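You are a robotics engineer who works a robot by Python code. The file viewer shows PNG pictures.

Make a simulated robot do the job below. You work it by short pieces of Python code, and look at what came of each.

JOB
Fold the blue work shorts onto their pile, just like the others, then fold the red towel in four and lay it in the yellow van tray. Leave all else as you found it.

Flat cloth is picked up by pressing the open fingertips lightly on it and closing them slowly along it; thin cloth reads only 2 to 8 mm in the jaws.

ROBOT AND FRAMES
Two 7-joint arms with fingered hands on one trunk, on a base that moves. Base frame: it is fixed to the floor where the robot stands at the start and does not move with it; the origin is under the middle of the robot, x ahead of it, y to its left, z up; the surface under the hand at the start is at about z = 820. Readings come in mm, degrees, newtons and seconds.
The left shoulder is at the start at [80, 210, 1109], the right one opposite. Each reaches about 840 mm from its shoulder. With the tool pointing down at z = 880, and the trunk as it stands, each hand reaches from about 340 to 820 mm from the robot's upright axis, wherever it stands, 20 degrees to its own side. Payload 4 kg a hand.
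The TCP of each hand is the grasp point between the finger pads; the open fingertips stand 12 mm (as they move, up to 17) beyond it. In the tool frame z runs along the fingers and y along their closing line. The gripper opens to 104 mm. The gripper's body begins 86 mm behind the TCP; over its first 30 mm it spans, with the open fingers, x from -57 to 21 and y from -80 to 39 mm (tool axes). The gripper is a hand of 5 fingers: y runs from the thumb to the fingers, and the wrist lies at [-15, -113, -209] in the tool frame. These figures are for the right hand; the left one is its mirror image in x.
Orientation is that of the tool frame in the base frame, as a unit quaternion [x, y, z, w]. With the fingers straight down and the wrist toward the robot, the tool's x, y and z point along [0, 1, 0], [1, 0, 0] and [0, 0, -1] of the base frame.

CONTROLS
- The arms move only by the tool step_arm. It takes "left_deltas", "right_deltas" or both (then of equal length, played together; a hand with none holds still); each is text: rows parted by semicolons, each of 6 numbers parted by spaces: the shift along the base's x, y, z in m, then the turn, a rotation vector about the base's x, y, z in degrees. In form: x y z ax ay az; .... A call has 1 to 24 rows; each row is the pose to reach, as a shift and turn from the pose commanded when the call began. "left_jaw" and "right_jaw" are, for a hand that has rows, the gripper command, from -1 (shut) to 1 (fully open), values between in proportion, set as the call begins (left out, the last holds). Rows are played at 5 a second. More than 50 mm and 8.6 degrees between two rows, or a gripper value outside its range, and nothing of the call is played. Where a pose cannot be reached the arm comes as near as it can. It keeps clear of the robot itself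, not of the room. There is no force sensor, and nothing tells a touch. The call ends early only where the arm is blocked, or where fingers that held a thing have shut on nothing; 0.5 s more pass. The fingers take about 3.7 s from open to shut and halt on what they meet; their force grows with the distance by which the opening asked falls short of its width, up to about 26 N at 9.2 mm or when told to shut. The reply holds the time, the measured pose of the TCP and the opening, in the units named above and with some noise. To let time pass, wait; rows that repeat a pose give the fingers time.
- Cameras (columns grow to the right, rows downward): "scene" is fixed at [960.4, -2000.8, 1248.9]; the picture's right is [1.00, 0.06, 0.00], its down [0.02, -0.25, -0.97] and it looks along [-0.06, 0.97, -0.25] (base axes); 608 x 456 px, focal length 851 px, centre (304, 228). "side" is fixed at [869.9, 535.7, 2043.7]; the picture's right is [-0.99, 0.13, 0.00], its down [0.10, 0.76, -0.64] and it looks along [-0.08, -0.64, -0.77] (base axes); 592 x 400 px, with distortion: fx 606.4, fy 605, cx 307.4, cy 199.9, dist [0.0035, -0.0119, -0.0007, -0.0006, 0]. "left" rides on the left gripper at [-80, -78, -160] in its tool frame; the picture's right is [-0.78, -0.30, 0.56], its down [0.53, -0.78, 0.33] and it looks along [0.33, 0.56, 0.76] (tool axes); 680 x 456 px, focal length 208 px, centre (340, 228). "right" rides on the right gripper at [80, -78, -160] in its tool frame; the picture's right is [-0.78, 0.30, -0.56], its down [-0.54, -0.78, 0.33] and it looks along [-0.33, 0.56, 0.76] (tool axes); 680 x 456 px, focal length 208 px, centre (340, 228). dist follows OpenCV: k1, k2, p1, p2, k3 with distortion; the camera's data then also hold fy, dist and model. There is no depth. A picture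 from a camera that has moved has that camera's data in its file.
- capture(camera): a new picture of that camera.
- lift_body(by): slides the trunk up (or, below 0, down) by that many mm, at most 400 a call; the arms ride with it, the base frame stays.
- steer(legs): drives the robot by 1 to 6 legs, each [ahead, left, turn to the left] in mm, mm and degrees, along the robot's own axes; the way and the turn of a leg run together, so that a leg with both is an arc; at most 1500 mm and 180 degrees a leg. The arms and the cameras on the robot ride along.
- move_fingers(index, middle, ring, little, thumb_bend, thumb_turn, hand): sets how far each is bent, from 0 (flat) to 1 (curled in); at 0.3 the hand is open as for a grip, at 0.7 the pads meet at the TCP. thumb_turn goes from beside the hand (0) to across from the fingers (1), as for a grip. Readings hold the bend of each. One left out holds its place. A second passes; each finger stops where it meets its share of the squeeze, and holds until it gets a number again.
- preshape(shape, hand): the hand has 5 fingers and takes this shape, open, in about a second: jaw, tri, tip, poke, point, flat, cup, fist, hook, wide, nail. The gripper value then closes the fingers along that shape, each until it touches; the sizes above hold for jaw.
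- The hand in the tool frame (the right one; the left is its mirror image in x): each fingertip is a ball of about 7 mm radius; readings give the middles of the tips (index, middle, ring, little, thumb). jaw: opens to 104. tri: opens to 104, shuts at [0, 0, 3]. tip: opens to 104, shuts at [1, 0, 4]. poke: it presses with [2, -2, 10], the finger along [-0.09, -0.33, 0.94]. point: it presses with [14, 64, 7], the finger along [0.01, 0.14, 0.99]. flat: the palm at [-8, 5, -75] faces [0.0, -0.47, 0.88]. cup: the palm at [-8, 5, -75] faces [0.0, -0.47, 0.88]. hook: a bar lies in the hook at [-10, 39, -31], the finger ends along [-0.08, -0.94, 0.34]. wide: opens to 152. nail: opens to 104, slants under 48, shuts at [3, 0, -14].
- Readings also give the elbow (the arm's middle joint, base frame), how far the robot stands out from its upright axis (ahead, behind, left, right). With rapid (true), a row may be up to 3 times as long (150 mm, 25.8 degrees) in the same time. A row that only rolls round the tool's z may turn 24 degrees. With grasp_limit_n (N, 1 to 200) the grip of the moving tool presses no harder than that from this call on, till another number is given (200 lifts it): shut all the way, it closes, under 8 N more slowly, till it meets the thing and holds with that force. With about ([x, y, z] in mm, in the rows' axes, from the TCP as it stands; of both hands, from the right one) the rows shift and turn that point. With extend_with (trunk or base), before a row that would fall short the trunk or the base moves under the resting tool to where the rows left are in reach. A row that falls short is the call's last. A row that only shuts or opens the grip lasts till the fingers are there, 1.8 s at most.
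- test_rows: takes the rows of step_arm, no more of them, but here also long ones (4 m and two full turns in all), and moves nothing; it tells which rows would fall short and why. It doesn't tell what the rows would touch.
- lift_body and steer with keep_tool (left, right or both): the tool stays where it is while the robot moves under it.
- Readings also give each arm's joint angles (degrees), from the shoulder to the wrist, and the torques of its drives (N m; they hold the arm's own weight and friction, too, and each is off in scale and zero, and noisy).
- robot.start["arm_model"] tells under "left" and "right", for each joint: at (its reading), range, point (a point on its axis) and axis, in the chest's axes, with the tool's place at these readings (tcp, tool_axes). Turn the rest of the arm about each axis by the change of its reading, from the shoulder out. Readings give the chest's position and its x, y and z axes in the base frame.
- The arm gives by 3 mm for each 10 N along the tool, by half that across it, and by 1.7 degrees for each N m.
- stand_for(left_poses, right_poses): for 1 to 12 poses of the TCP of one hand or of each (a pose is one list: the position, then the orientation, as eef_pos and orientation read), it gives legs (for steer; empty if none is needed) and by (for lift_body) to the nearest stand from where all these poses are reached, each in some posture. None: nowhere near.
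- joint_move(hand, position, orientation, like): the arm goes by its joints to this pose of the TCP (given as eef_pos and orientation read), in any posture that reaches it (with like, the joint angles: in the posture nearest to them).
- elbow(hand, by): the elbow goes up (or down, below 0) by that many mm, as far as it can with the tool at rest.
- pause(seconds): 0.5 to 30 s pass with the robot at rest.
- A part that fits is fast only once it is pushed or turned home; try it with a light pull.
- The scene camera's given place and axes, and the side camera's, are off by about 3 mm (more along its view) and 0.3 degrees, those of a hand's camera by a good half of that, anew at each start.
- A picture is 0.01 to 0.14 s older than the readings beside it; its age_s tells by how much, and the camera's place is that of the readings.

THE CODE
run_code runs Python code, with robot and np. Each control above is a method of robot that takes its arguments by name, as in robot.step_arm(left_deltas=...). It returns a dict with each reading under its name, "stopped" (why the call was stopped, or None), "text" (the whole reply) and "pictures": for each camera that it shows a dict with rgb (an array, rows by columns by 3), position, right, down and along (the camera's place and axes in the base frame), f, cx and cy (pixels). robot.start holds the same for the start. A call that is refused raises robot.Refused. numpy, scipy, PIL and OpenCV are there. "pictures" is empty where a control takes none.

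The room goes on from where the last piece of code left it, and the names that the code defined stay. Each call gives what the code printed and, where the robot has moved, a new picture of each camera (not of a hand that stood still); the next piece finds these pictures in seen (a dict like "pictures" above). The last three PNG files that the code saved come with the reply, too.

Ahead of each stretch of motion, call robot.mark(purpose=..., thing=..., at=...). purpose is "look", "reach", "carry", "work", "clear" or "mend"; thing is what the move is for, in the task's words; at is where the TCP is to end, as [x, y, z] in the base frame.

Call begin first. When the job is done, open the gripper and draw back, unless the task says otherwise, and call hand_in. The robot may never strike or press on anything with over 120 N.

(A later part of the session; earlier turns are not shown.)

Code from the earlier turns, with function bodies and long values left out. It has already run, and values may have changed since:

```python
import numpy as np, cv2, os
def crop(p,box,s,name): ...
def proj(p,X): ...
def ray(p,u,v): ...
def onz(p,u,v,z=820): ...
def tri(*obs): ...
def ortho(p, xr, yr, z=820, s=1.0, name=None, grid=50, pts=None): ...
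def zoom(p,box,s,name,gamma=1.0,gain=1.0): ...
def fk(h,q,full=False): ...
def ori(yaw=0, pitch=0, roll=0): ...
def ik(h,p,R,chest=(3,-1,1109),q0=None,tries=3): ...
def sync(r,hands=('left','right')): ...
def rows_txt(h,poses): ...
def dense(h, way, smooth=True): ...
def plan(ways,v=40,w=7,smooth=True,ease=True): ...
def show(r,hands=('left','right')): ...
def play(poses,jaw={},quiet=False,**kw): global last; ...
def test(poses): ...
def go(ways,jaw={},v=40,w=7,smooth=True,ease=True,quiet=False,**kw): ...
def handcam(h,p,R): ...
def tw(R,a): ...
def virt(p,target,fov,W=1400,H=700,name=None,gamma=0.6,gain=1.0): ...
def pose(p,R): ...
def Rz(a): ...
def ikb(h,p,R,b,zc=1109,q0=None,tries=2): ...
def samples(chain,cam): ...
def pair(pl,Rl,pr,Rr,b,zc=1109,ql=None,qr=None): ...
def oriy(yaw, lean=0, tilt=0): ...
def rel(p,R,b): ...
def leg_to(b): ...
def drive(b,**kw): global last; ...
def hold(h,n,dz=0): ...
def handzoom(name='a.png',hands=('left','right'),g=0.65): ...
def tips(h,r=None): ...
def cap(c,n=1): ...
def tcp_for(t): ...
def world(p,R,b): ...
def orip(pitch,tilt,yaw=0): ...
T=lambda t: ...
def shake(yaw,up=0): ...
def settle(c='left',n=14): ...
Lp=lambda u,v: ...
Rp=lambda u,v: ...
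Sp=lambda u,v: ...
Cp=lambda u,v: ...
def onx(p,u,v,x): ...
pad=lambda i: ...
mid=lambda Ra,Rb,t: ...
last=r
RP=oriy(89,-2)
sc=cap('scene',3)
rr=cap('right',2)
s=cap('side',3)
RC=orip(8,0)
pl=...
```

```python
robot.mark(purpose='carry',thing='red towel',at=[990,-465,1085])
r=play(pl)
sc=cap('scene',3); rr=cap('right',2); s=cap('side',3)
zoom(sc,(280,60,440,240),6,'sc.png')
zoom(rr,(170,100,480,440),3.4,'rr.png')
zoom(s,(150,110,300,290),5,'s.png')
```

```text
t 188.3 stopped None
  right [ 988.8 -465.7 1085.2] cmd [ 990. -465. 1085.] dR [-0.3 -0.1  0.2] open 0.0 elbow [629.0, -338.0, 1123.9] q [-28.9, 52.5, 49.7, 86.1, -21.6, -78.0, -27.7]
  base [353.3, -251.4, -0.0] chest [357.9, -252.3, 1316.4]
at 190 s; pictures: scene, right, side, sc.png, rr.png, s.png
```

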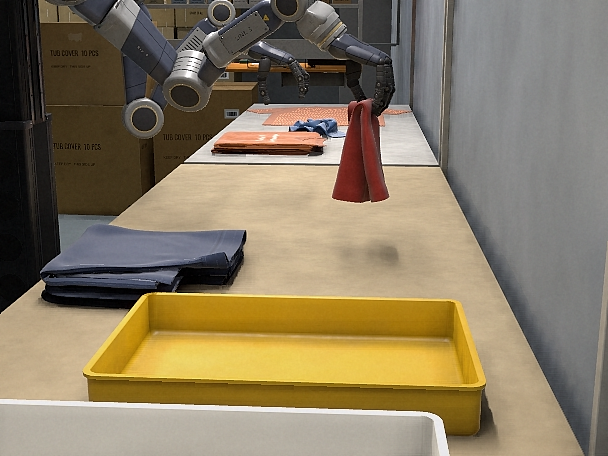

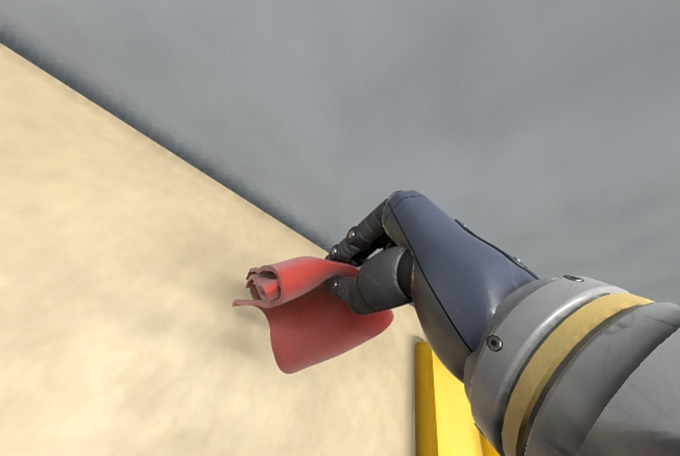

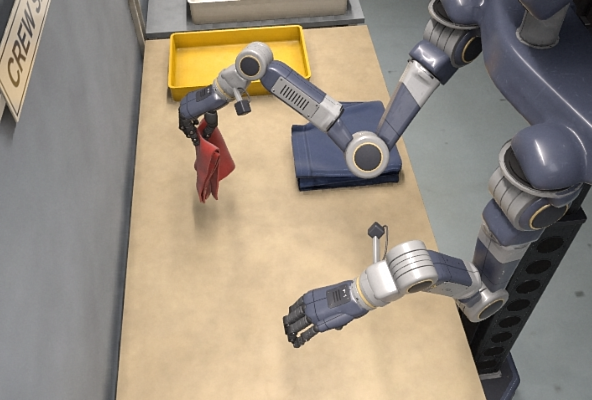

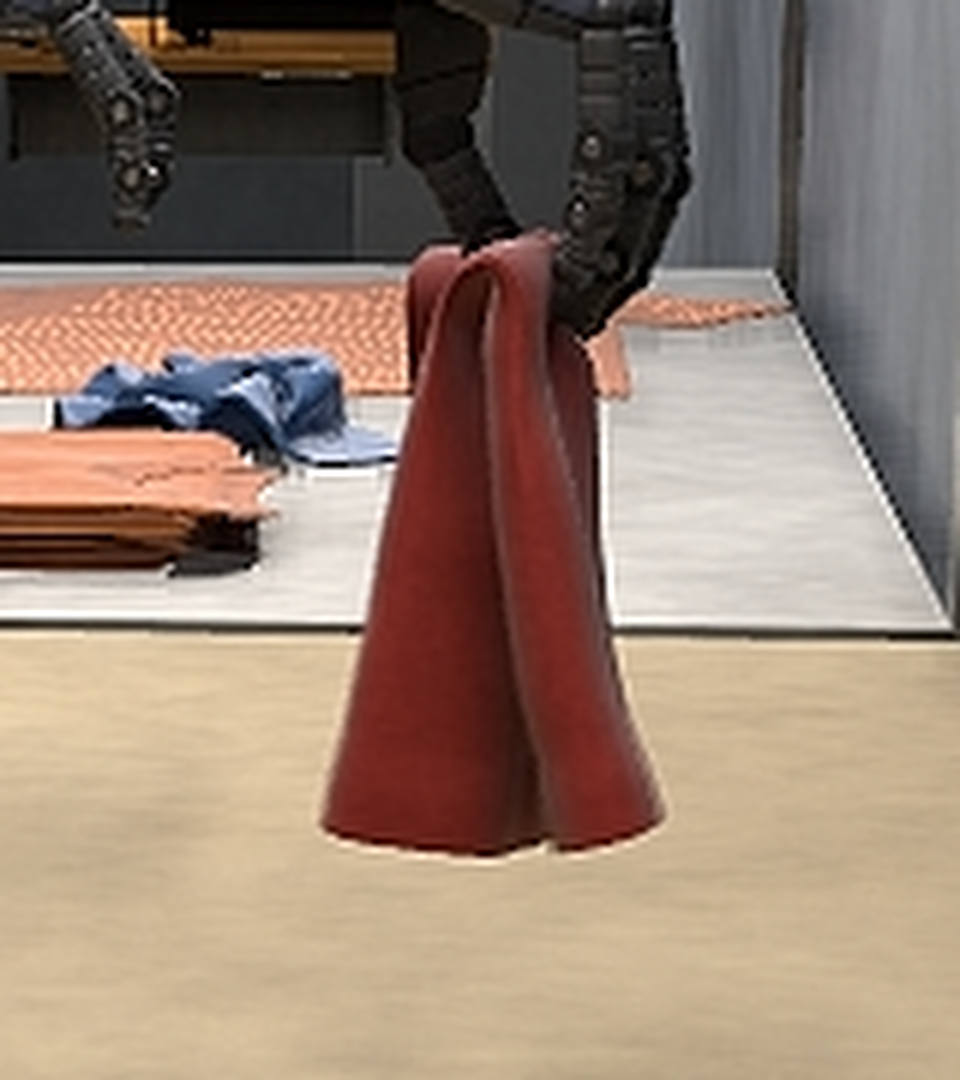

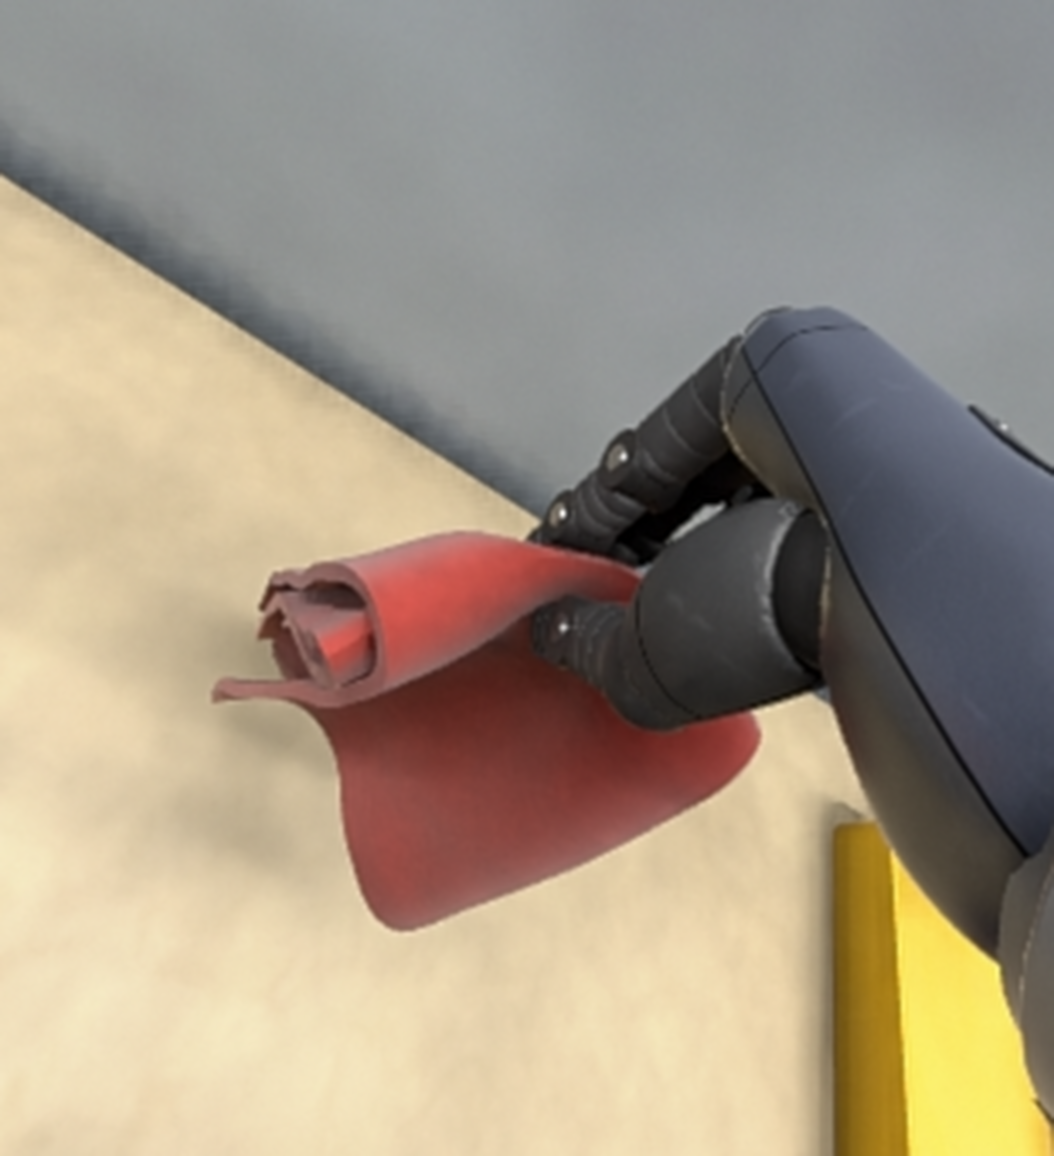

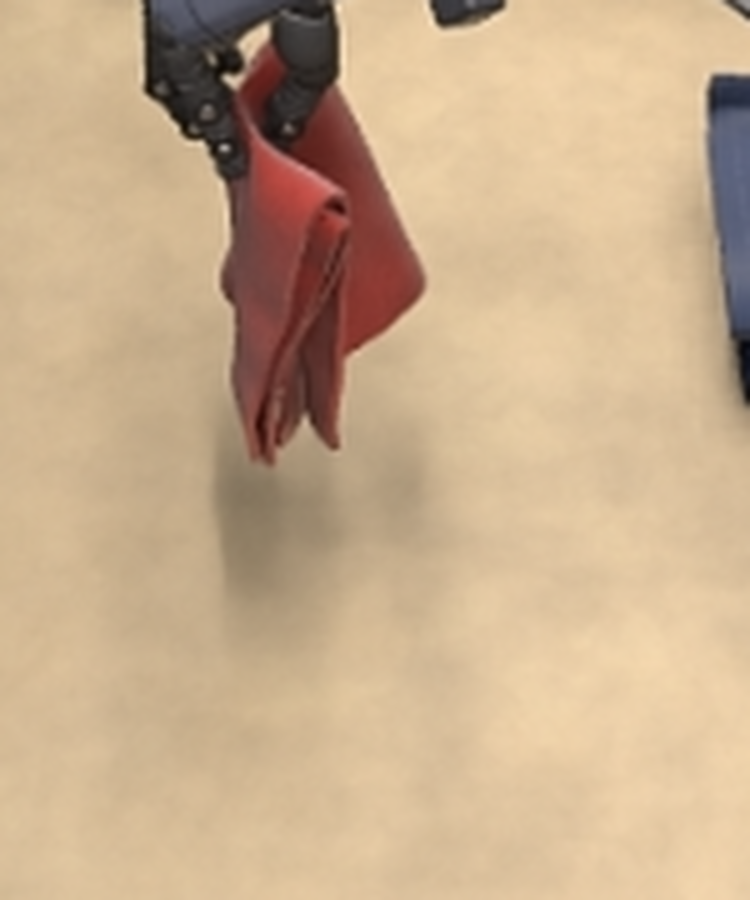

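```python
robot.mark(purpose='carry',thing='red towel to the yellow van tray',at=[985,-1044,1085])
r=drive((345,-830,0))
sc=cap('scene',3); rr=cap('right',2); s=cap('side',3)
zoom(sc,(280,60,520,400),3.5,'sc.png')
zoom(rr,(100,60,560,456),2.6,'rr.png')
zoom(s,(140,0,340,130),6,'s.png')
```

```text
leg [  -8.3 -578.6    0. ]
t 194.0 stopped None
  left [ 779.4 -560.1 1060.2] cmd [ 779.4 -560.1 1060.2] dR [0. 0. 0.] open 68.5 elbow [449.0, -617.0, 1017.0] q [11.5, 7.8, 9.1, 128.5, 14.3, -91.1, -14.9]
  right [  982.7 -1041.   1085.3] cmd [  982.7 -1041.   1085.3] dR [0. 0. 0.] open 0.0 elbow [623.0, -913.0, 1124.0] q [-28.9, 52.6, 49.7, 86.0, -21.9, -78.0, -27.2]
  base [348.6, -823.9, 0.0] chest [351.3, -828.2, 1316.4]
at 197 s; pictures: scene, right, left, side, sc.png, rr.png, s.png
```

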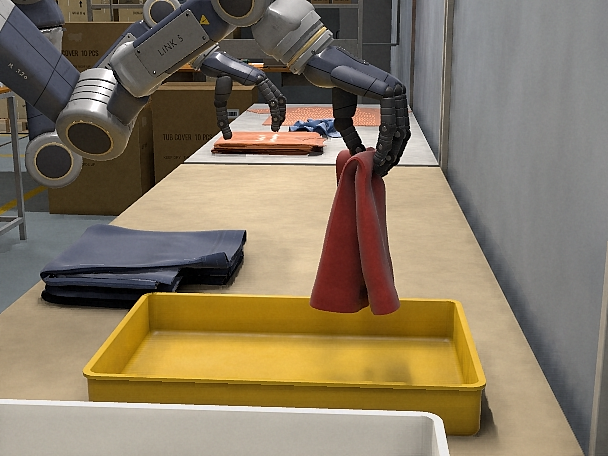

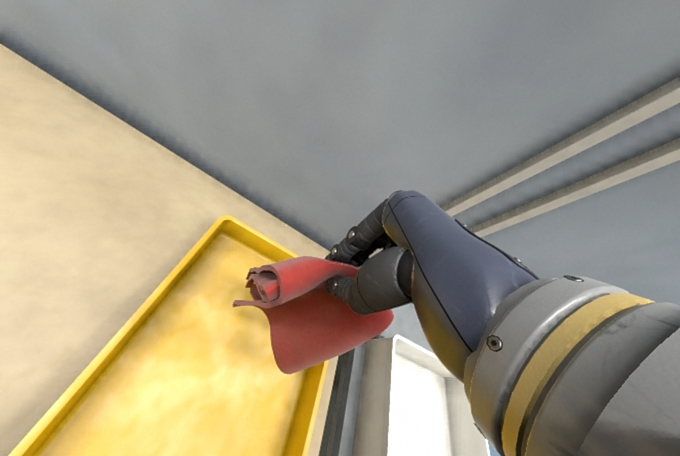

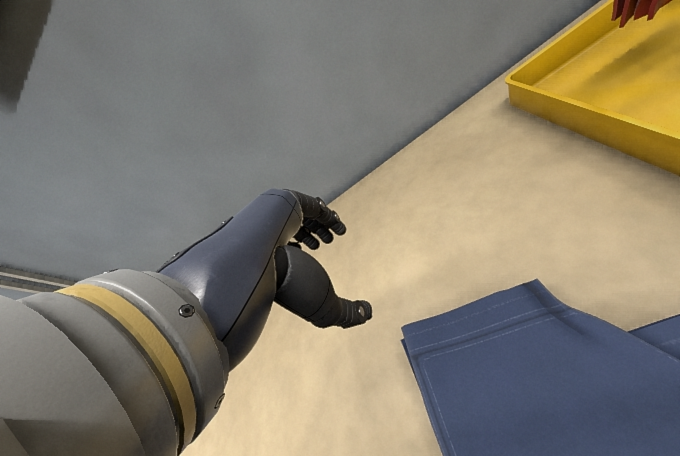

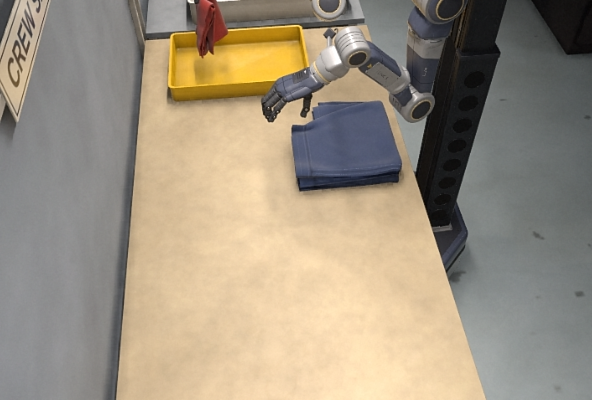

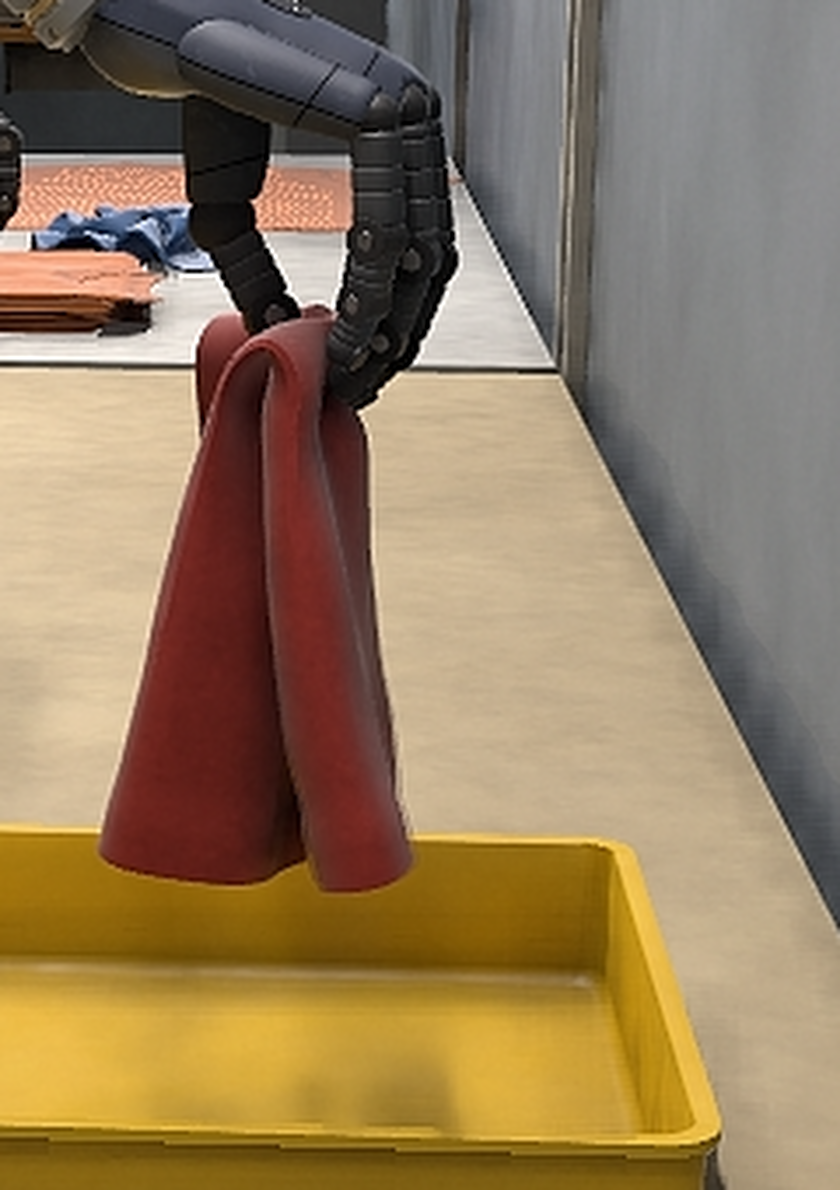

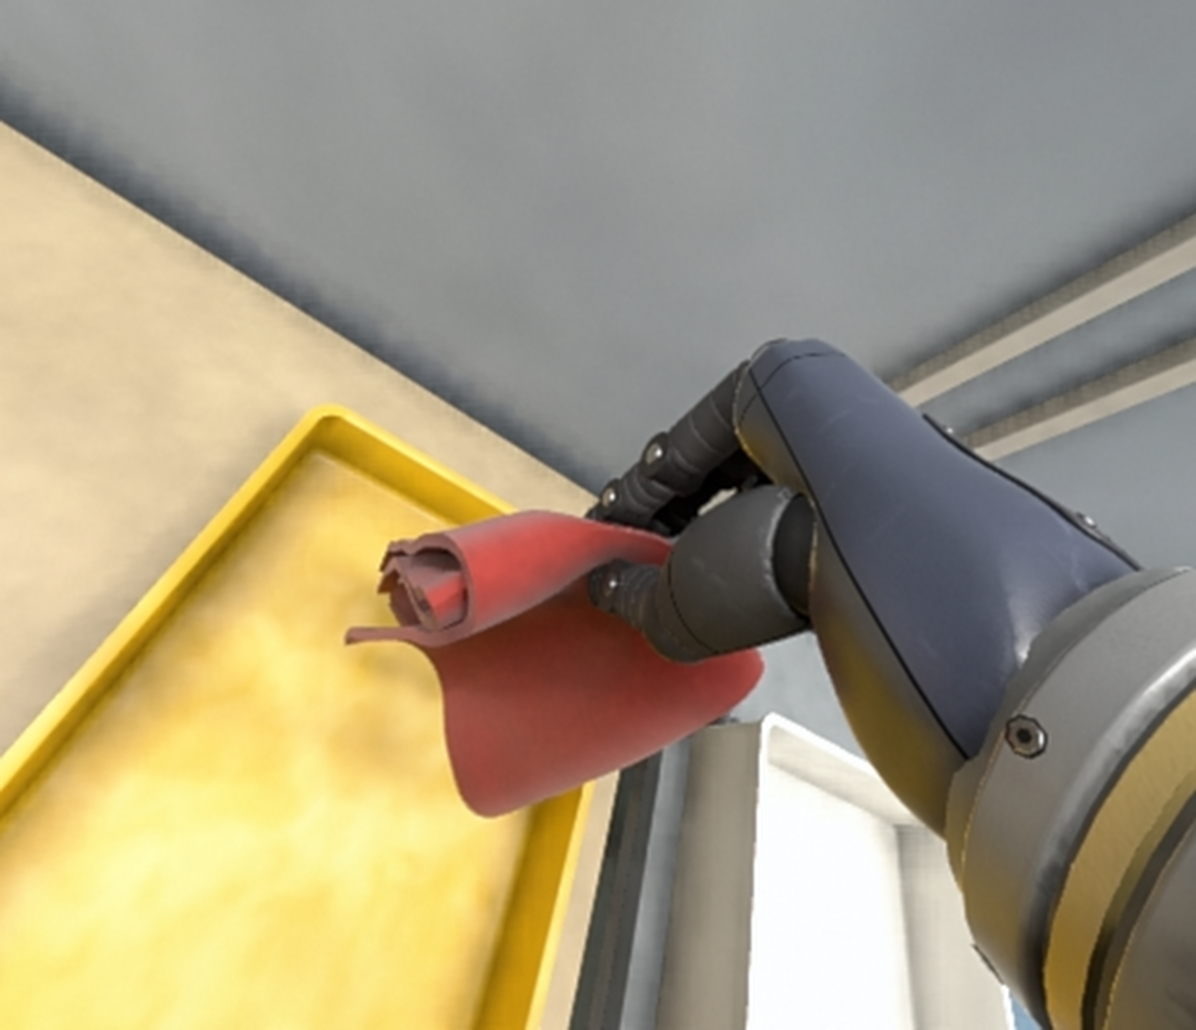

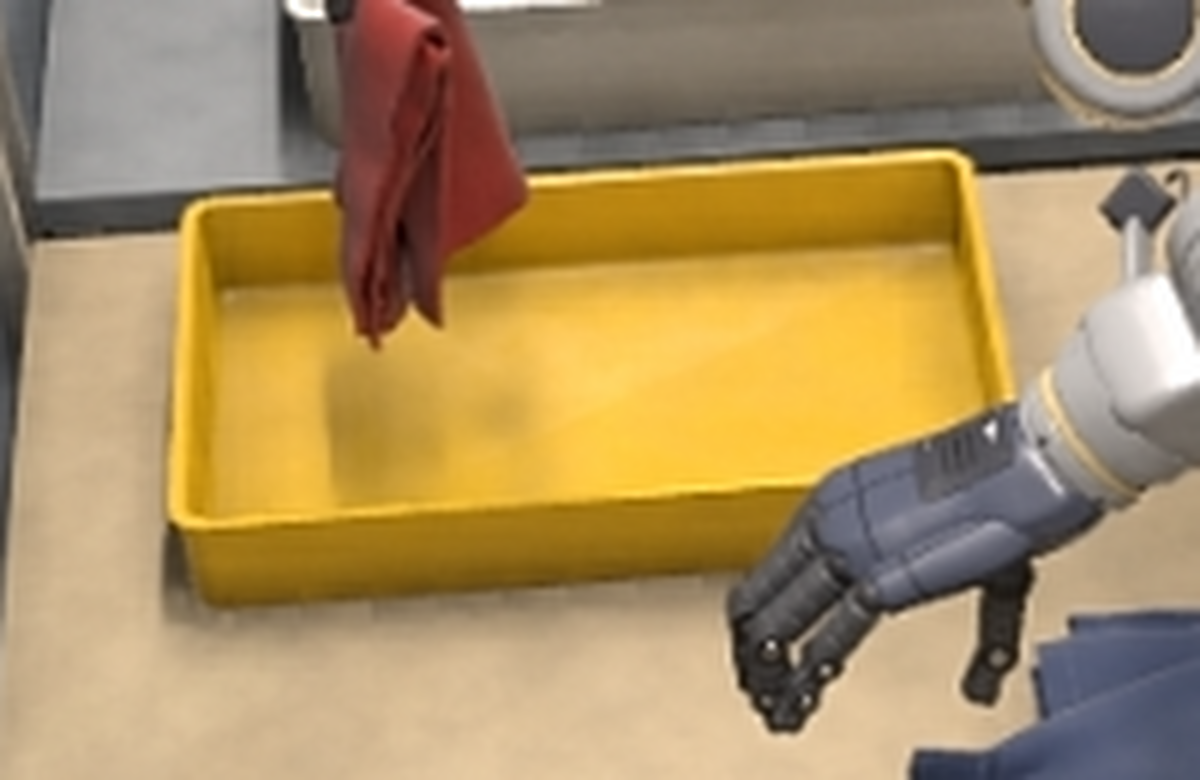

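```python
lf=cap('left',3)
print('near bulge',tri((sc,308.6,305.1),(s,228,32.5)))
print('near bulge r',tri((sc,308.6,305.1),(rr,100+485/2.6,60+815/2.6)))
print('far bulge',tri((sc,397.7,305.7),(s,195.8,32.5)))
print('near open corner',tri((rr,100+347/2.6,60+640/2.6),(s,213.7,54.5)))
zoom(lf,(580,0,680,60),10,'lf.png')
def ony(p,u,v,y):
    d=np.array(p['along'])+np.array(p['right'])*(u-p['cx'])/p['f']+np.array(p['down'])*(v-p['cy'])/p['f']
    o=np.array(p['position']); return o+d*(y-o[1])/d[1]
for uv in [(380,314.9),(345,312.5),(308.6,305.1),(397.7,305.7)]:
    print(uv,[np.round(ony(sc,*uv,y)) for y in (-1110,-1090,-1060)])
zoom(sc,(160,0,420,180),4.5,'sc.png',gamma=0.7)
```

```text
near bulge (array([  909.01854293, -1094.54948884,   930.63858207]), [array([0.8, 0. ]), array([ 0.2, -0.1])])
near bulge r (array([  908.43450854, -1095.51890456,   931.00895108]), [array([ 0.2, -0. ]), array([-0.1,  0.2])])
far bulge (array([ 1008.16343925, -1101.18072684,   934.57399175]), [array([ 0.5, -0.1]), array([ 0.1, -0. ])])
near open corner (array([ 957.65449655, -997.23278359,  923.65486864]), [array([ 0.1, -0.1]), array([ 0., -0.])])
(380, 314.9) [array([  988., -1110.,   926.]), array([  989., -1090.,   919.]), array([  990., -1060.,   908.])]
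(345, 312.5) [array([  949., -1110.,   928.]), array([  949., -1090.,   921.]), array([  949., -1060.,   910.])]
(308.6, 305.1) [array([  909., -1110.,   936.]), array([  908., -1090.,   929.]), array([  906., -1060.,   919.])]
(397.7, 305.7) [array([ 1007., -1110.,   938.]), array([ 1008., -1090.,   931.]), array([ 1010., -1060.,   920.])]
at 197 s; pictures: lf.png, sc.png
```

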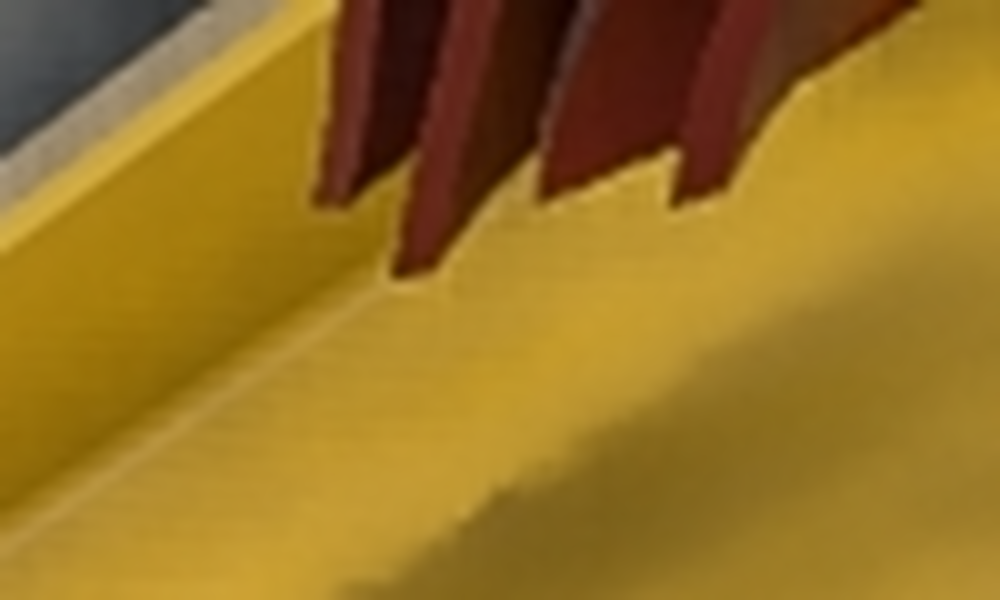

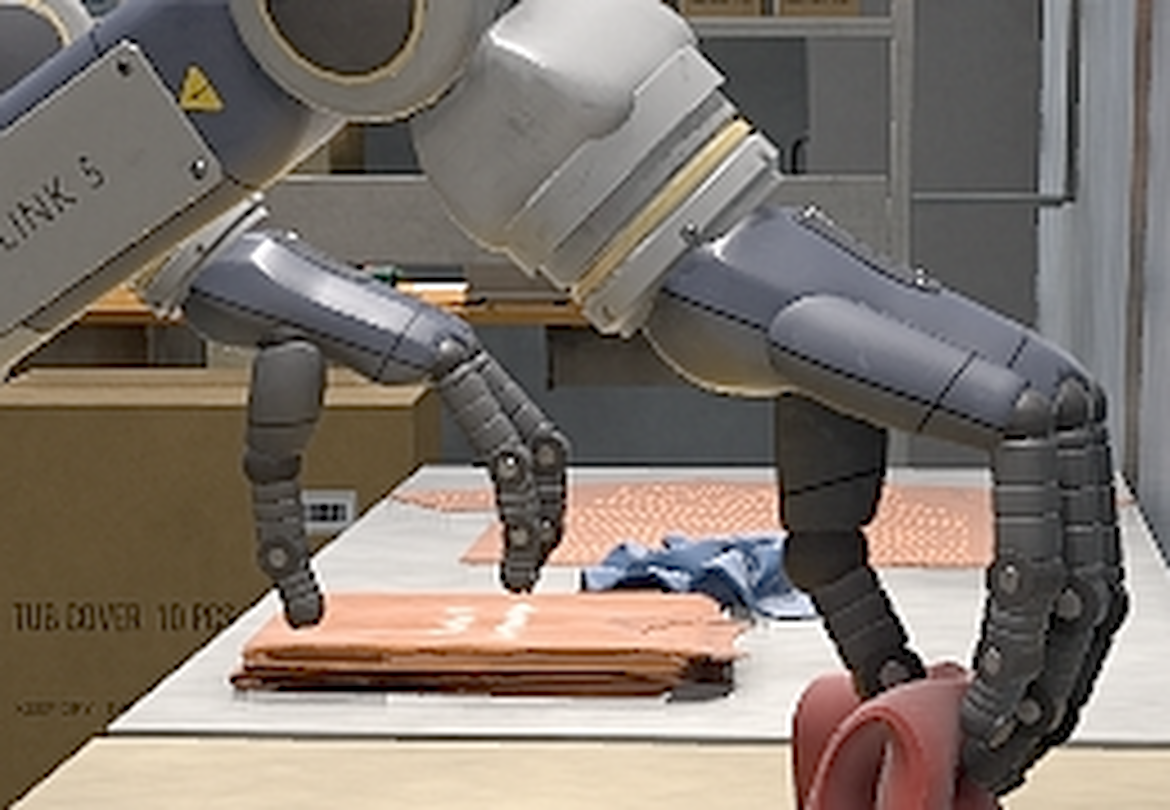

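```python
print(robot.start['arm_model']['right']['range'])
Y=-1043
wayB=[(np.array([885,Y,1062.]),orip(7,0)),(np.array([815,Y,1022.]),orip(4,0)),(np.array([808,Y,998.]),orip(2,0)),(np.array([832,Y,983.]),orip(0,0)),(np.array([868,Y,963.]),orip(-5,0)),(np.array([915,Y,917.]),orip(-12,0)),(np.array([960,Y,872.]),orip(-18,0)),(np.array([985,Y,852.]),orip(-22,0))]
plB=plan({'right':wayB},v=22,w=6)
print(len(plB['right']))
t=test(plB)
```

```text
[[-107.0, 107.0], [-66.0, 124.0], [-147.0, 147.0], [2.0, 147.0], [-164.0, 164.0], [-115.0, 115.0], [-172.0, 172.0]]
21
every row is in reach
right fingertips at the last pose, as now bent (base frame): [[985.0, -1035.0, 848.0], [986.0, -1054.0, 845.0], [986.0, -1070.0, 850.0], [991.0, -1085.0, 862.0], [971.0, -1046.0, 855.0]]
at 197 s; pictures: scene, side
```

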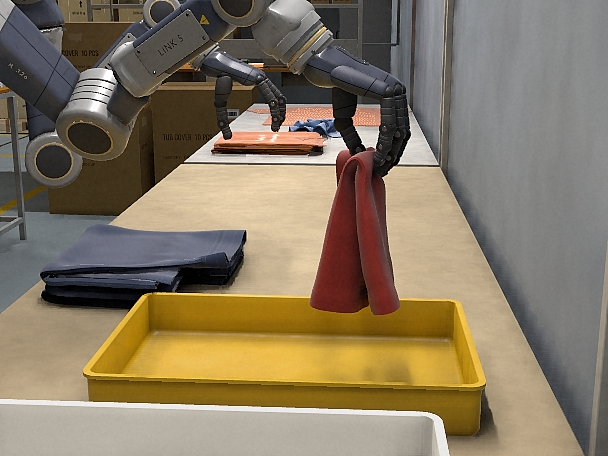

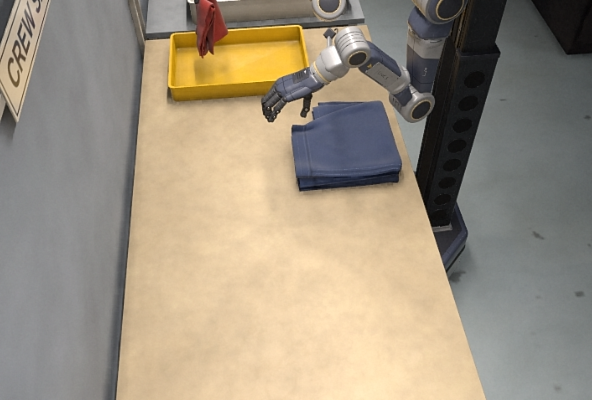

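```python
robot.mark(purpose='carry',thing='red towel into the yellow van tray',at=[975,-1043,852])
way1=[(np.array([885,Y,1062.]),orip(7,0)),(np.array([812,Y,1024.]),orip(4,0)),(np.array([800,Y,1000.]),orip(2,0)),(np.array([824,Y,984.]),orip(0,0)),(np.array([858,Y,964.]),orip(-5,0)),(np.array([885,Y,938.]),orip(-9,0))]
r=go({'right':way1},v=22,w=6)
sc=cap('scene',3); rr=cap('right',2); s=cap('side',3); lf=cap('left',2)
zoom(sc,(130,180,400,410),4.5,'sc.png',gamma=0.8)
zoom(rr,(100,100,560,456),2.6,'rr.png')
zoom(s,(160,0,340,120),6.5,'s.png')
```

```text
t 200.4 stopped None
  right [  884.7 -1042.1   938. ] cmd [  885. -1043.   938.] dR [-0.1 -0.2  0. ] open 0.0 elbow [551.0, -924.0, 1067.0] q [-37.1, 35.5, 59.2, 87.9, -19.2, -79.8, -25.3]
  base [348.5, -823.9, 0.0] chest [351.1, -827.6, 1316.7]
at 201 s; pictures: scene, right, side, sc.png, rr.png, s.png
```

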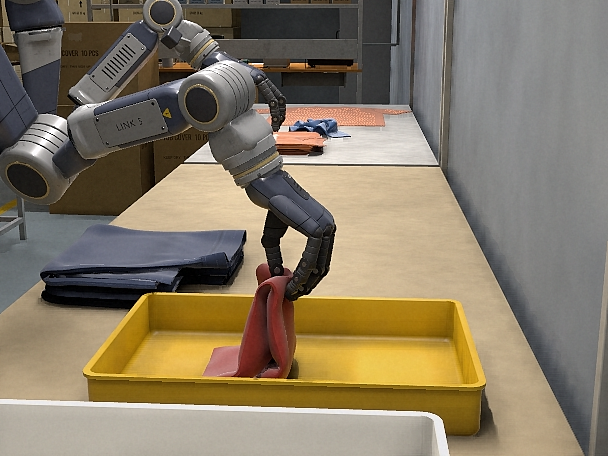

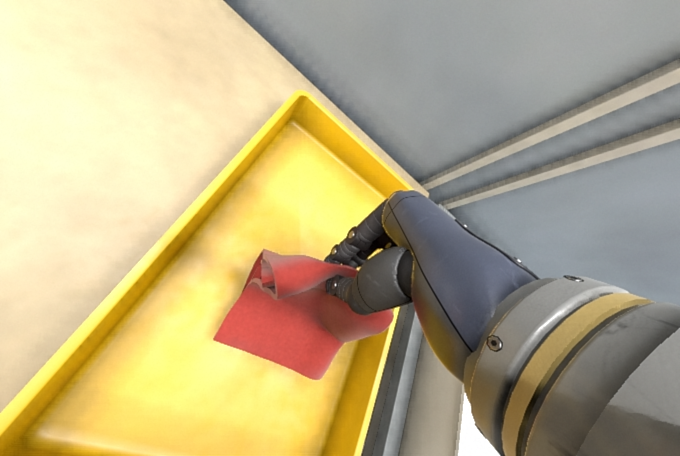

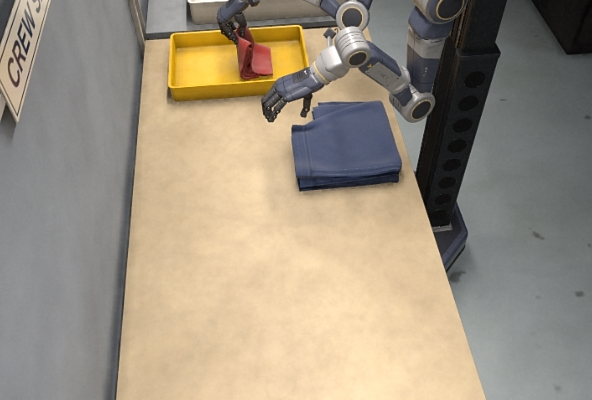

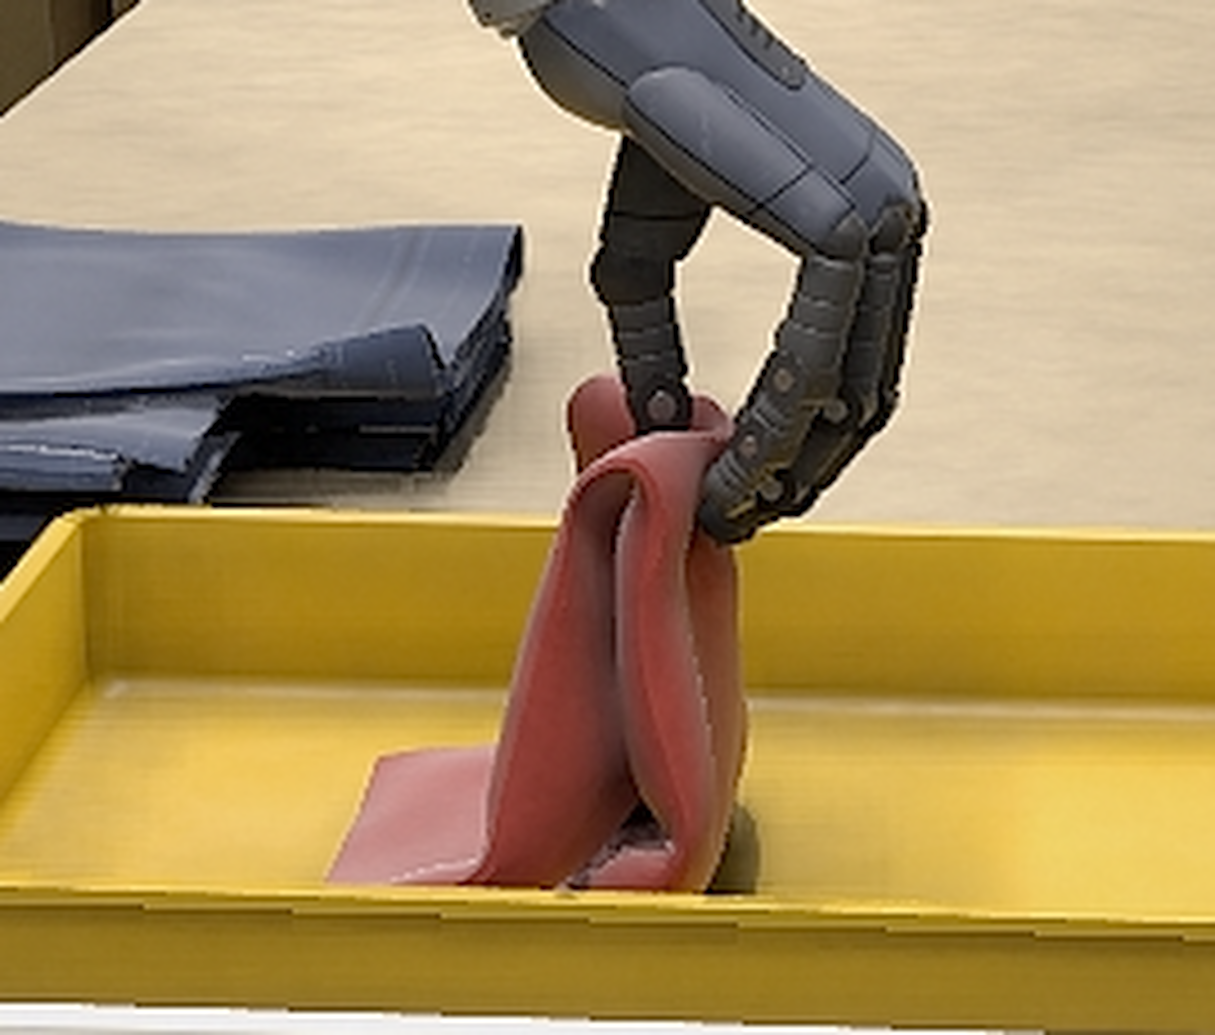

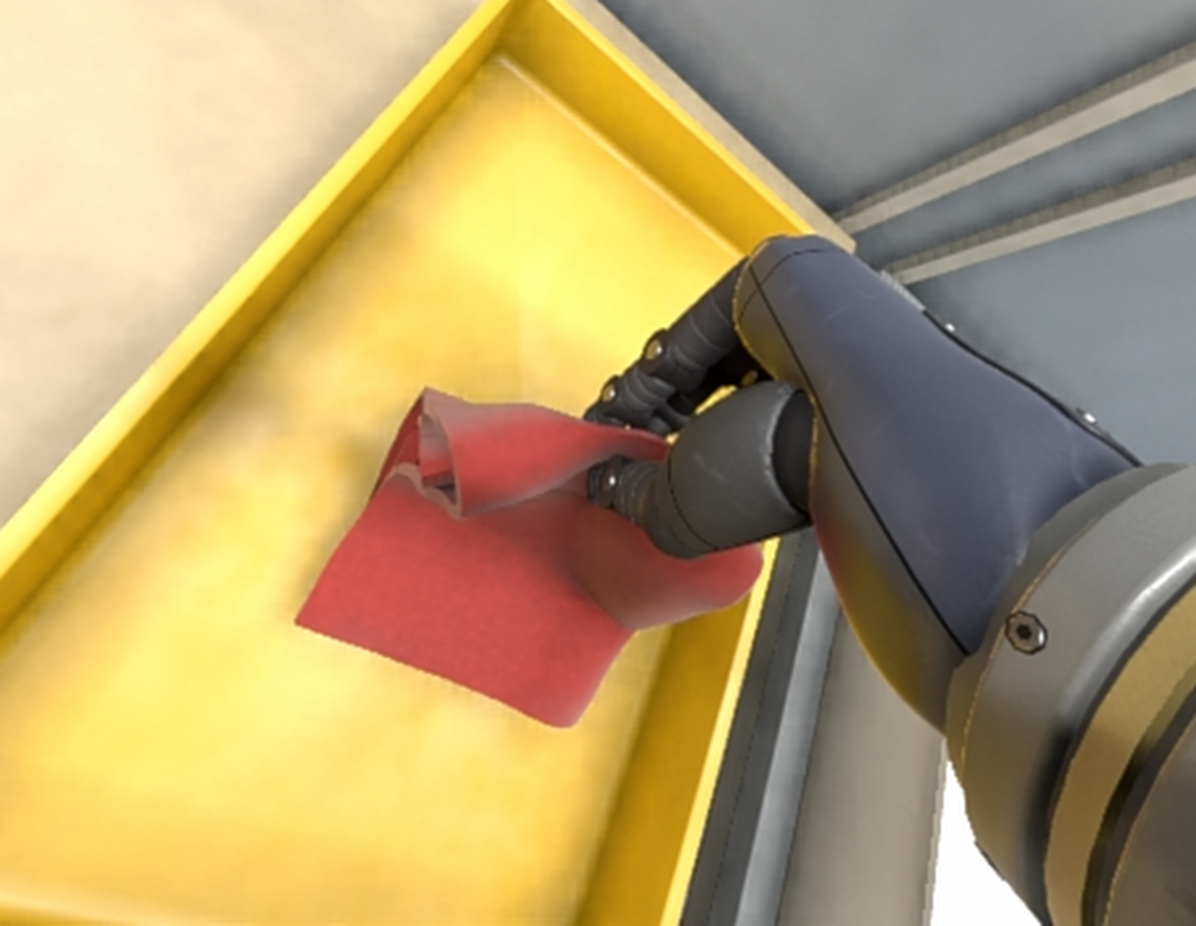

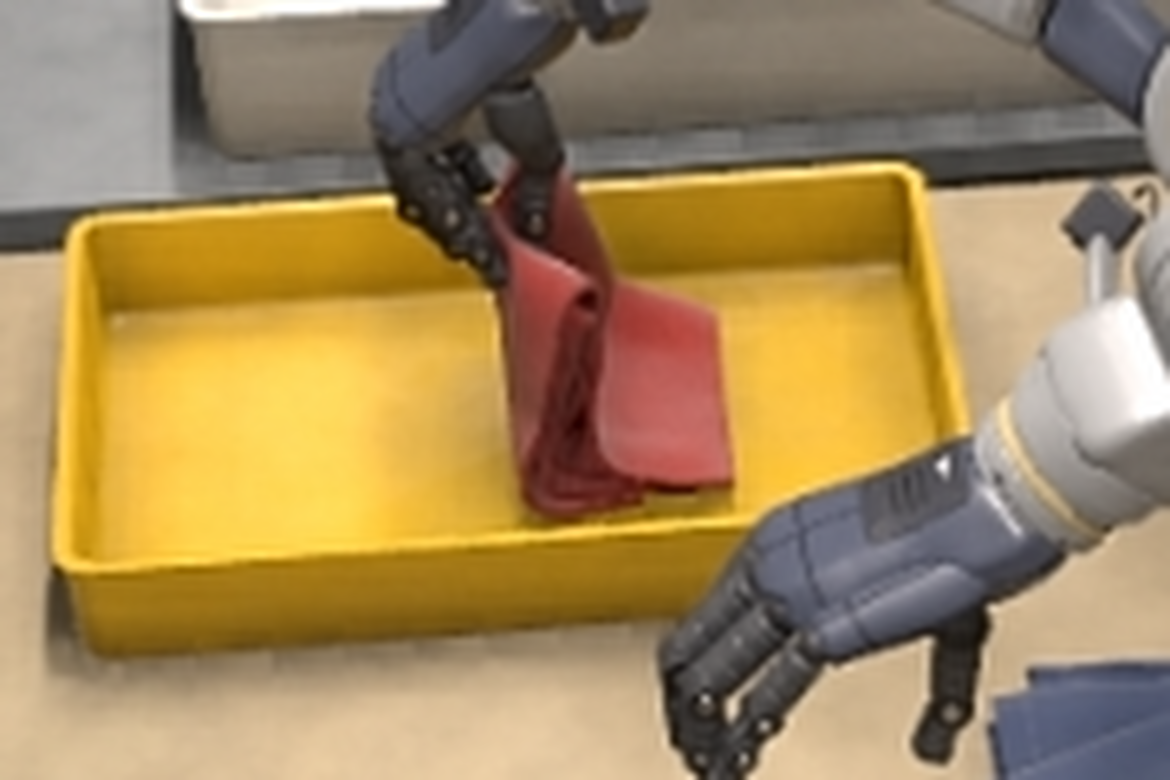

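```python
robot.mark(purpose='carry',thing='red towel into the yellow van tray',at=[995,-1046,853])
way2=[(np.array([930,-1044,904.]),orip(-14,0)),(np.array([970,-1045,870.]),orip(-19,0)),(np.array([995,-1046,853.]),orip(-22,0))]
r=go({'right':way2},v=18,w=6)
print(np.round(tips('right'),1))
sc=cap('scene',3); rr=cap('right',2); s=cap('side',3); lf=cap('left',2)
zoom(sc,(200,230,500,410),4,'sc.png',gamma=0.8)
zoom(rr,(100,100,560,456),2.6,'rr.png')
zoom(s,(160,0,340,120),6.5,'s.png')
```

```text
t 203.5 stopped None
  right [  994.7 -1044.9   852.9] cmd [  995. -1046.   853.] dR [-0.1 -0.5  0.1] open 0.0 elbow [676.0, -994.0, 1152.0] q [-6.6, 59.2, 47.5, 22.5, -37.9, -60.1, -11.5]
  base [348.5, -823.9, 0.0] chest [351.7, -827.8, 1316.7]
[[  995.7 -1037.6   848.2]
 [  996.1 -1056.6   846.6]
 [  994.3 -1073.    851.9]
 [ 1001.  -1088.2   863.1]
 [  979.6 -1049.3   855.1]]
at 203 s; pictures: scene, right, side, sc.png, rr.png, s.png
```

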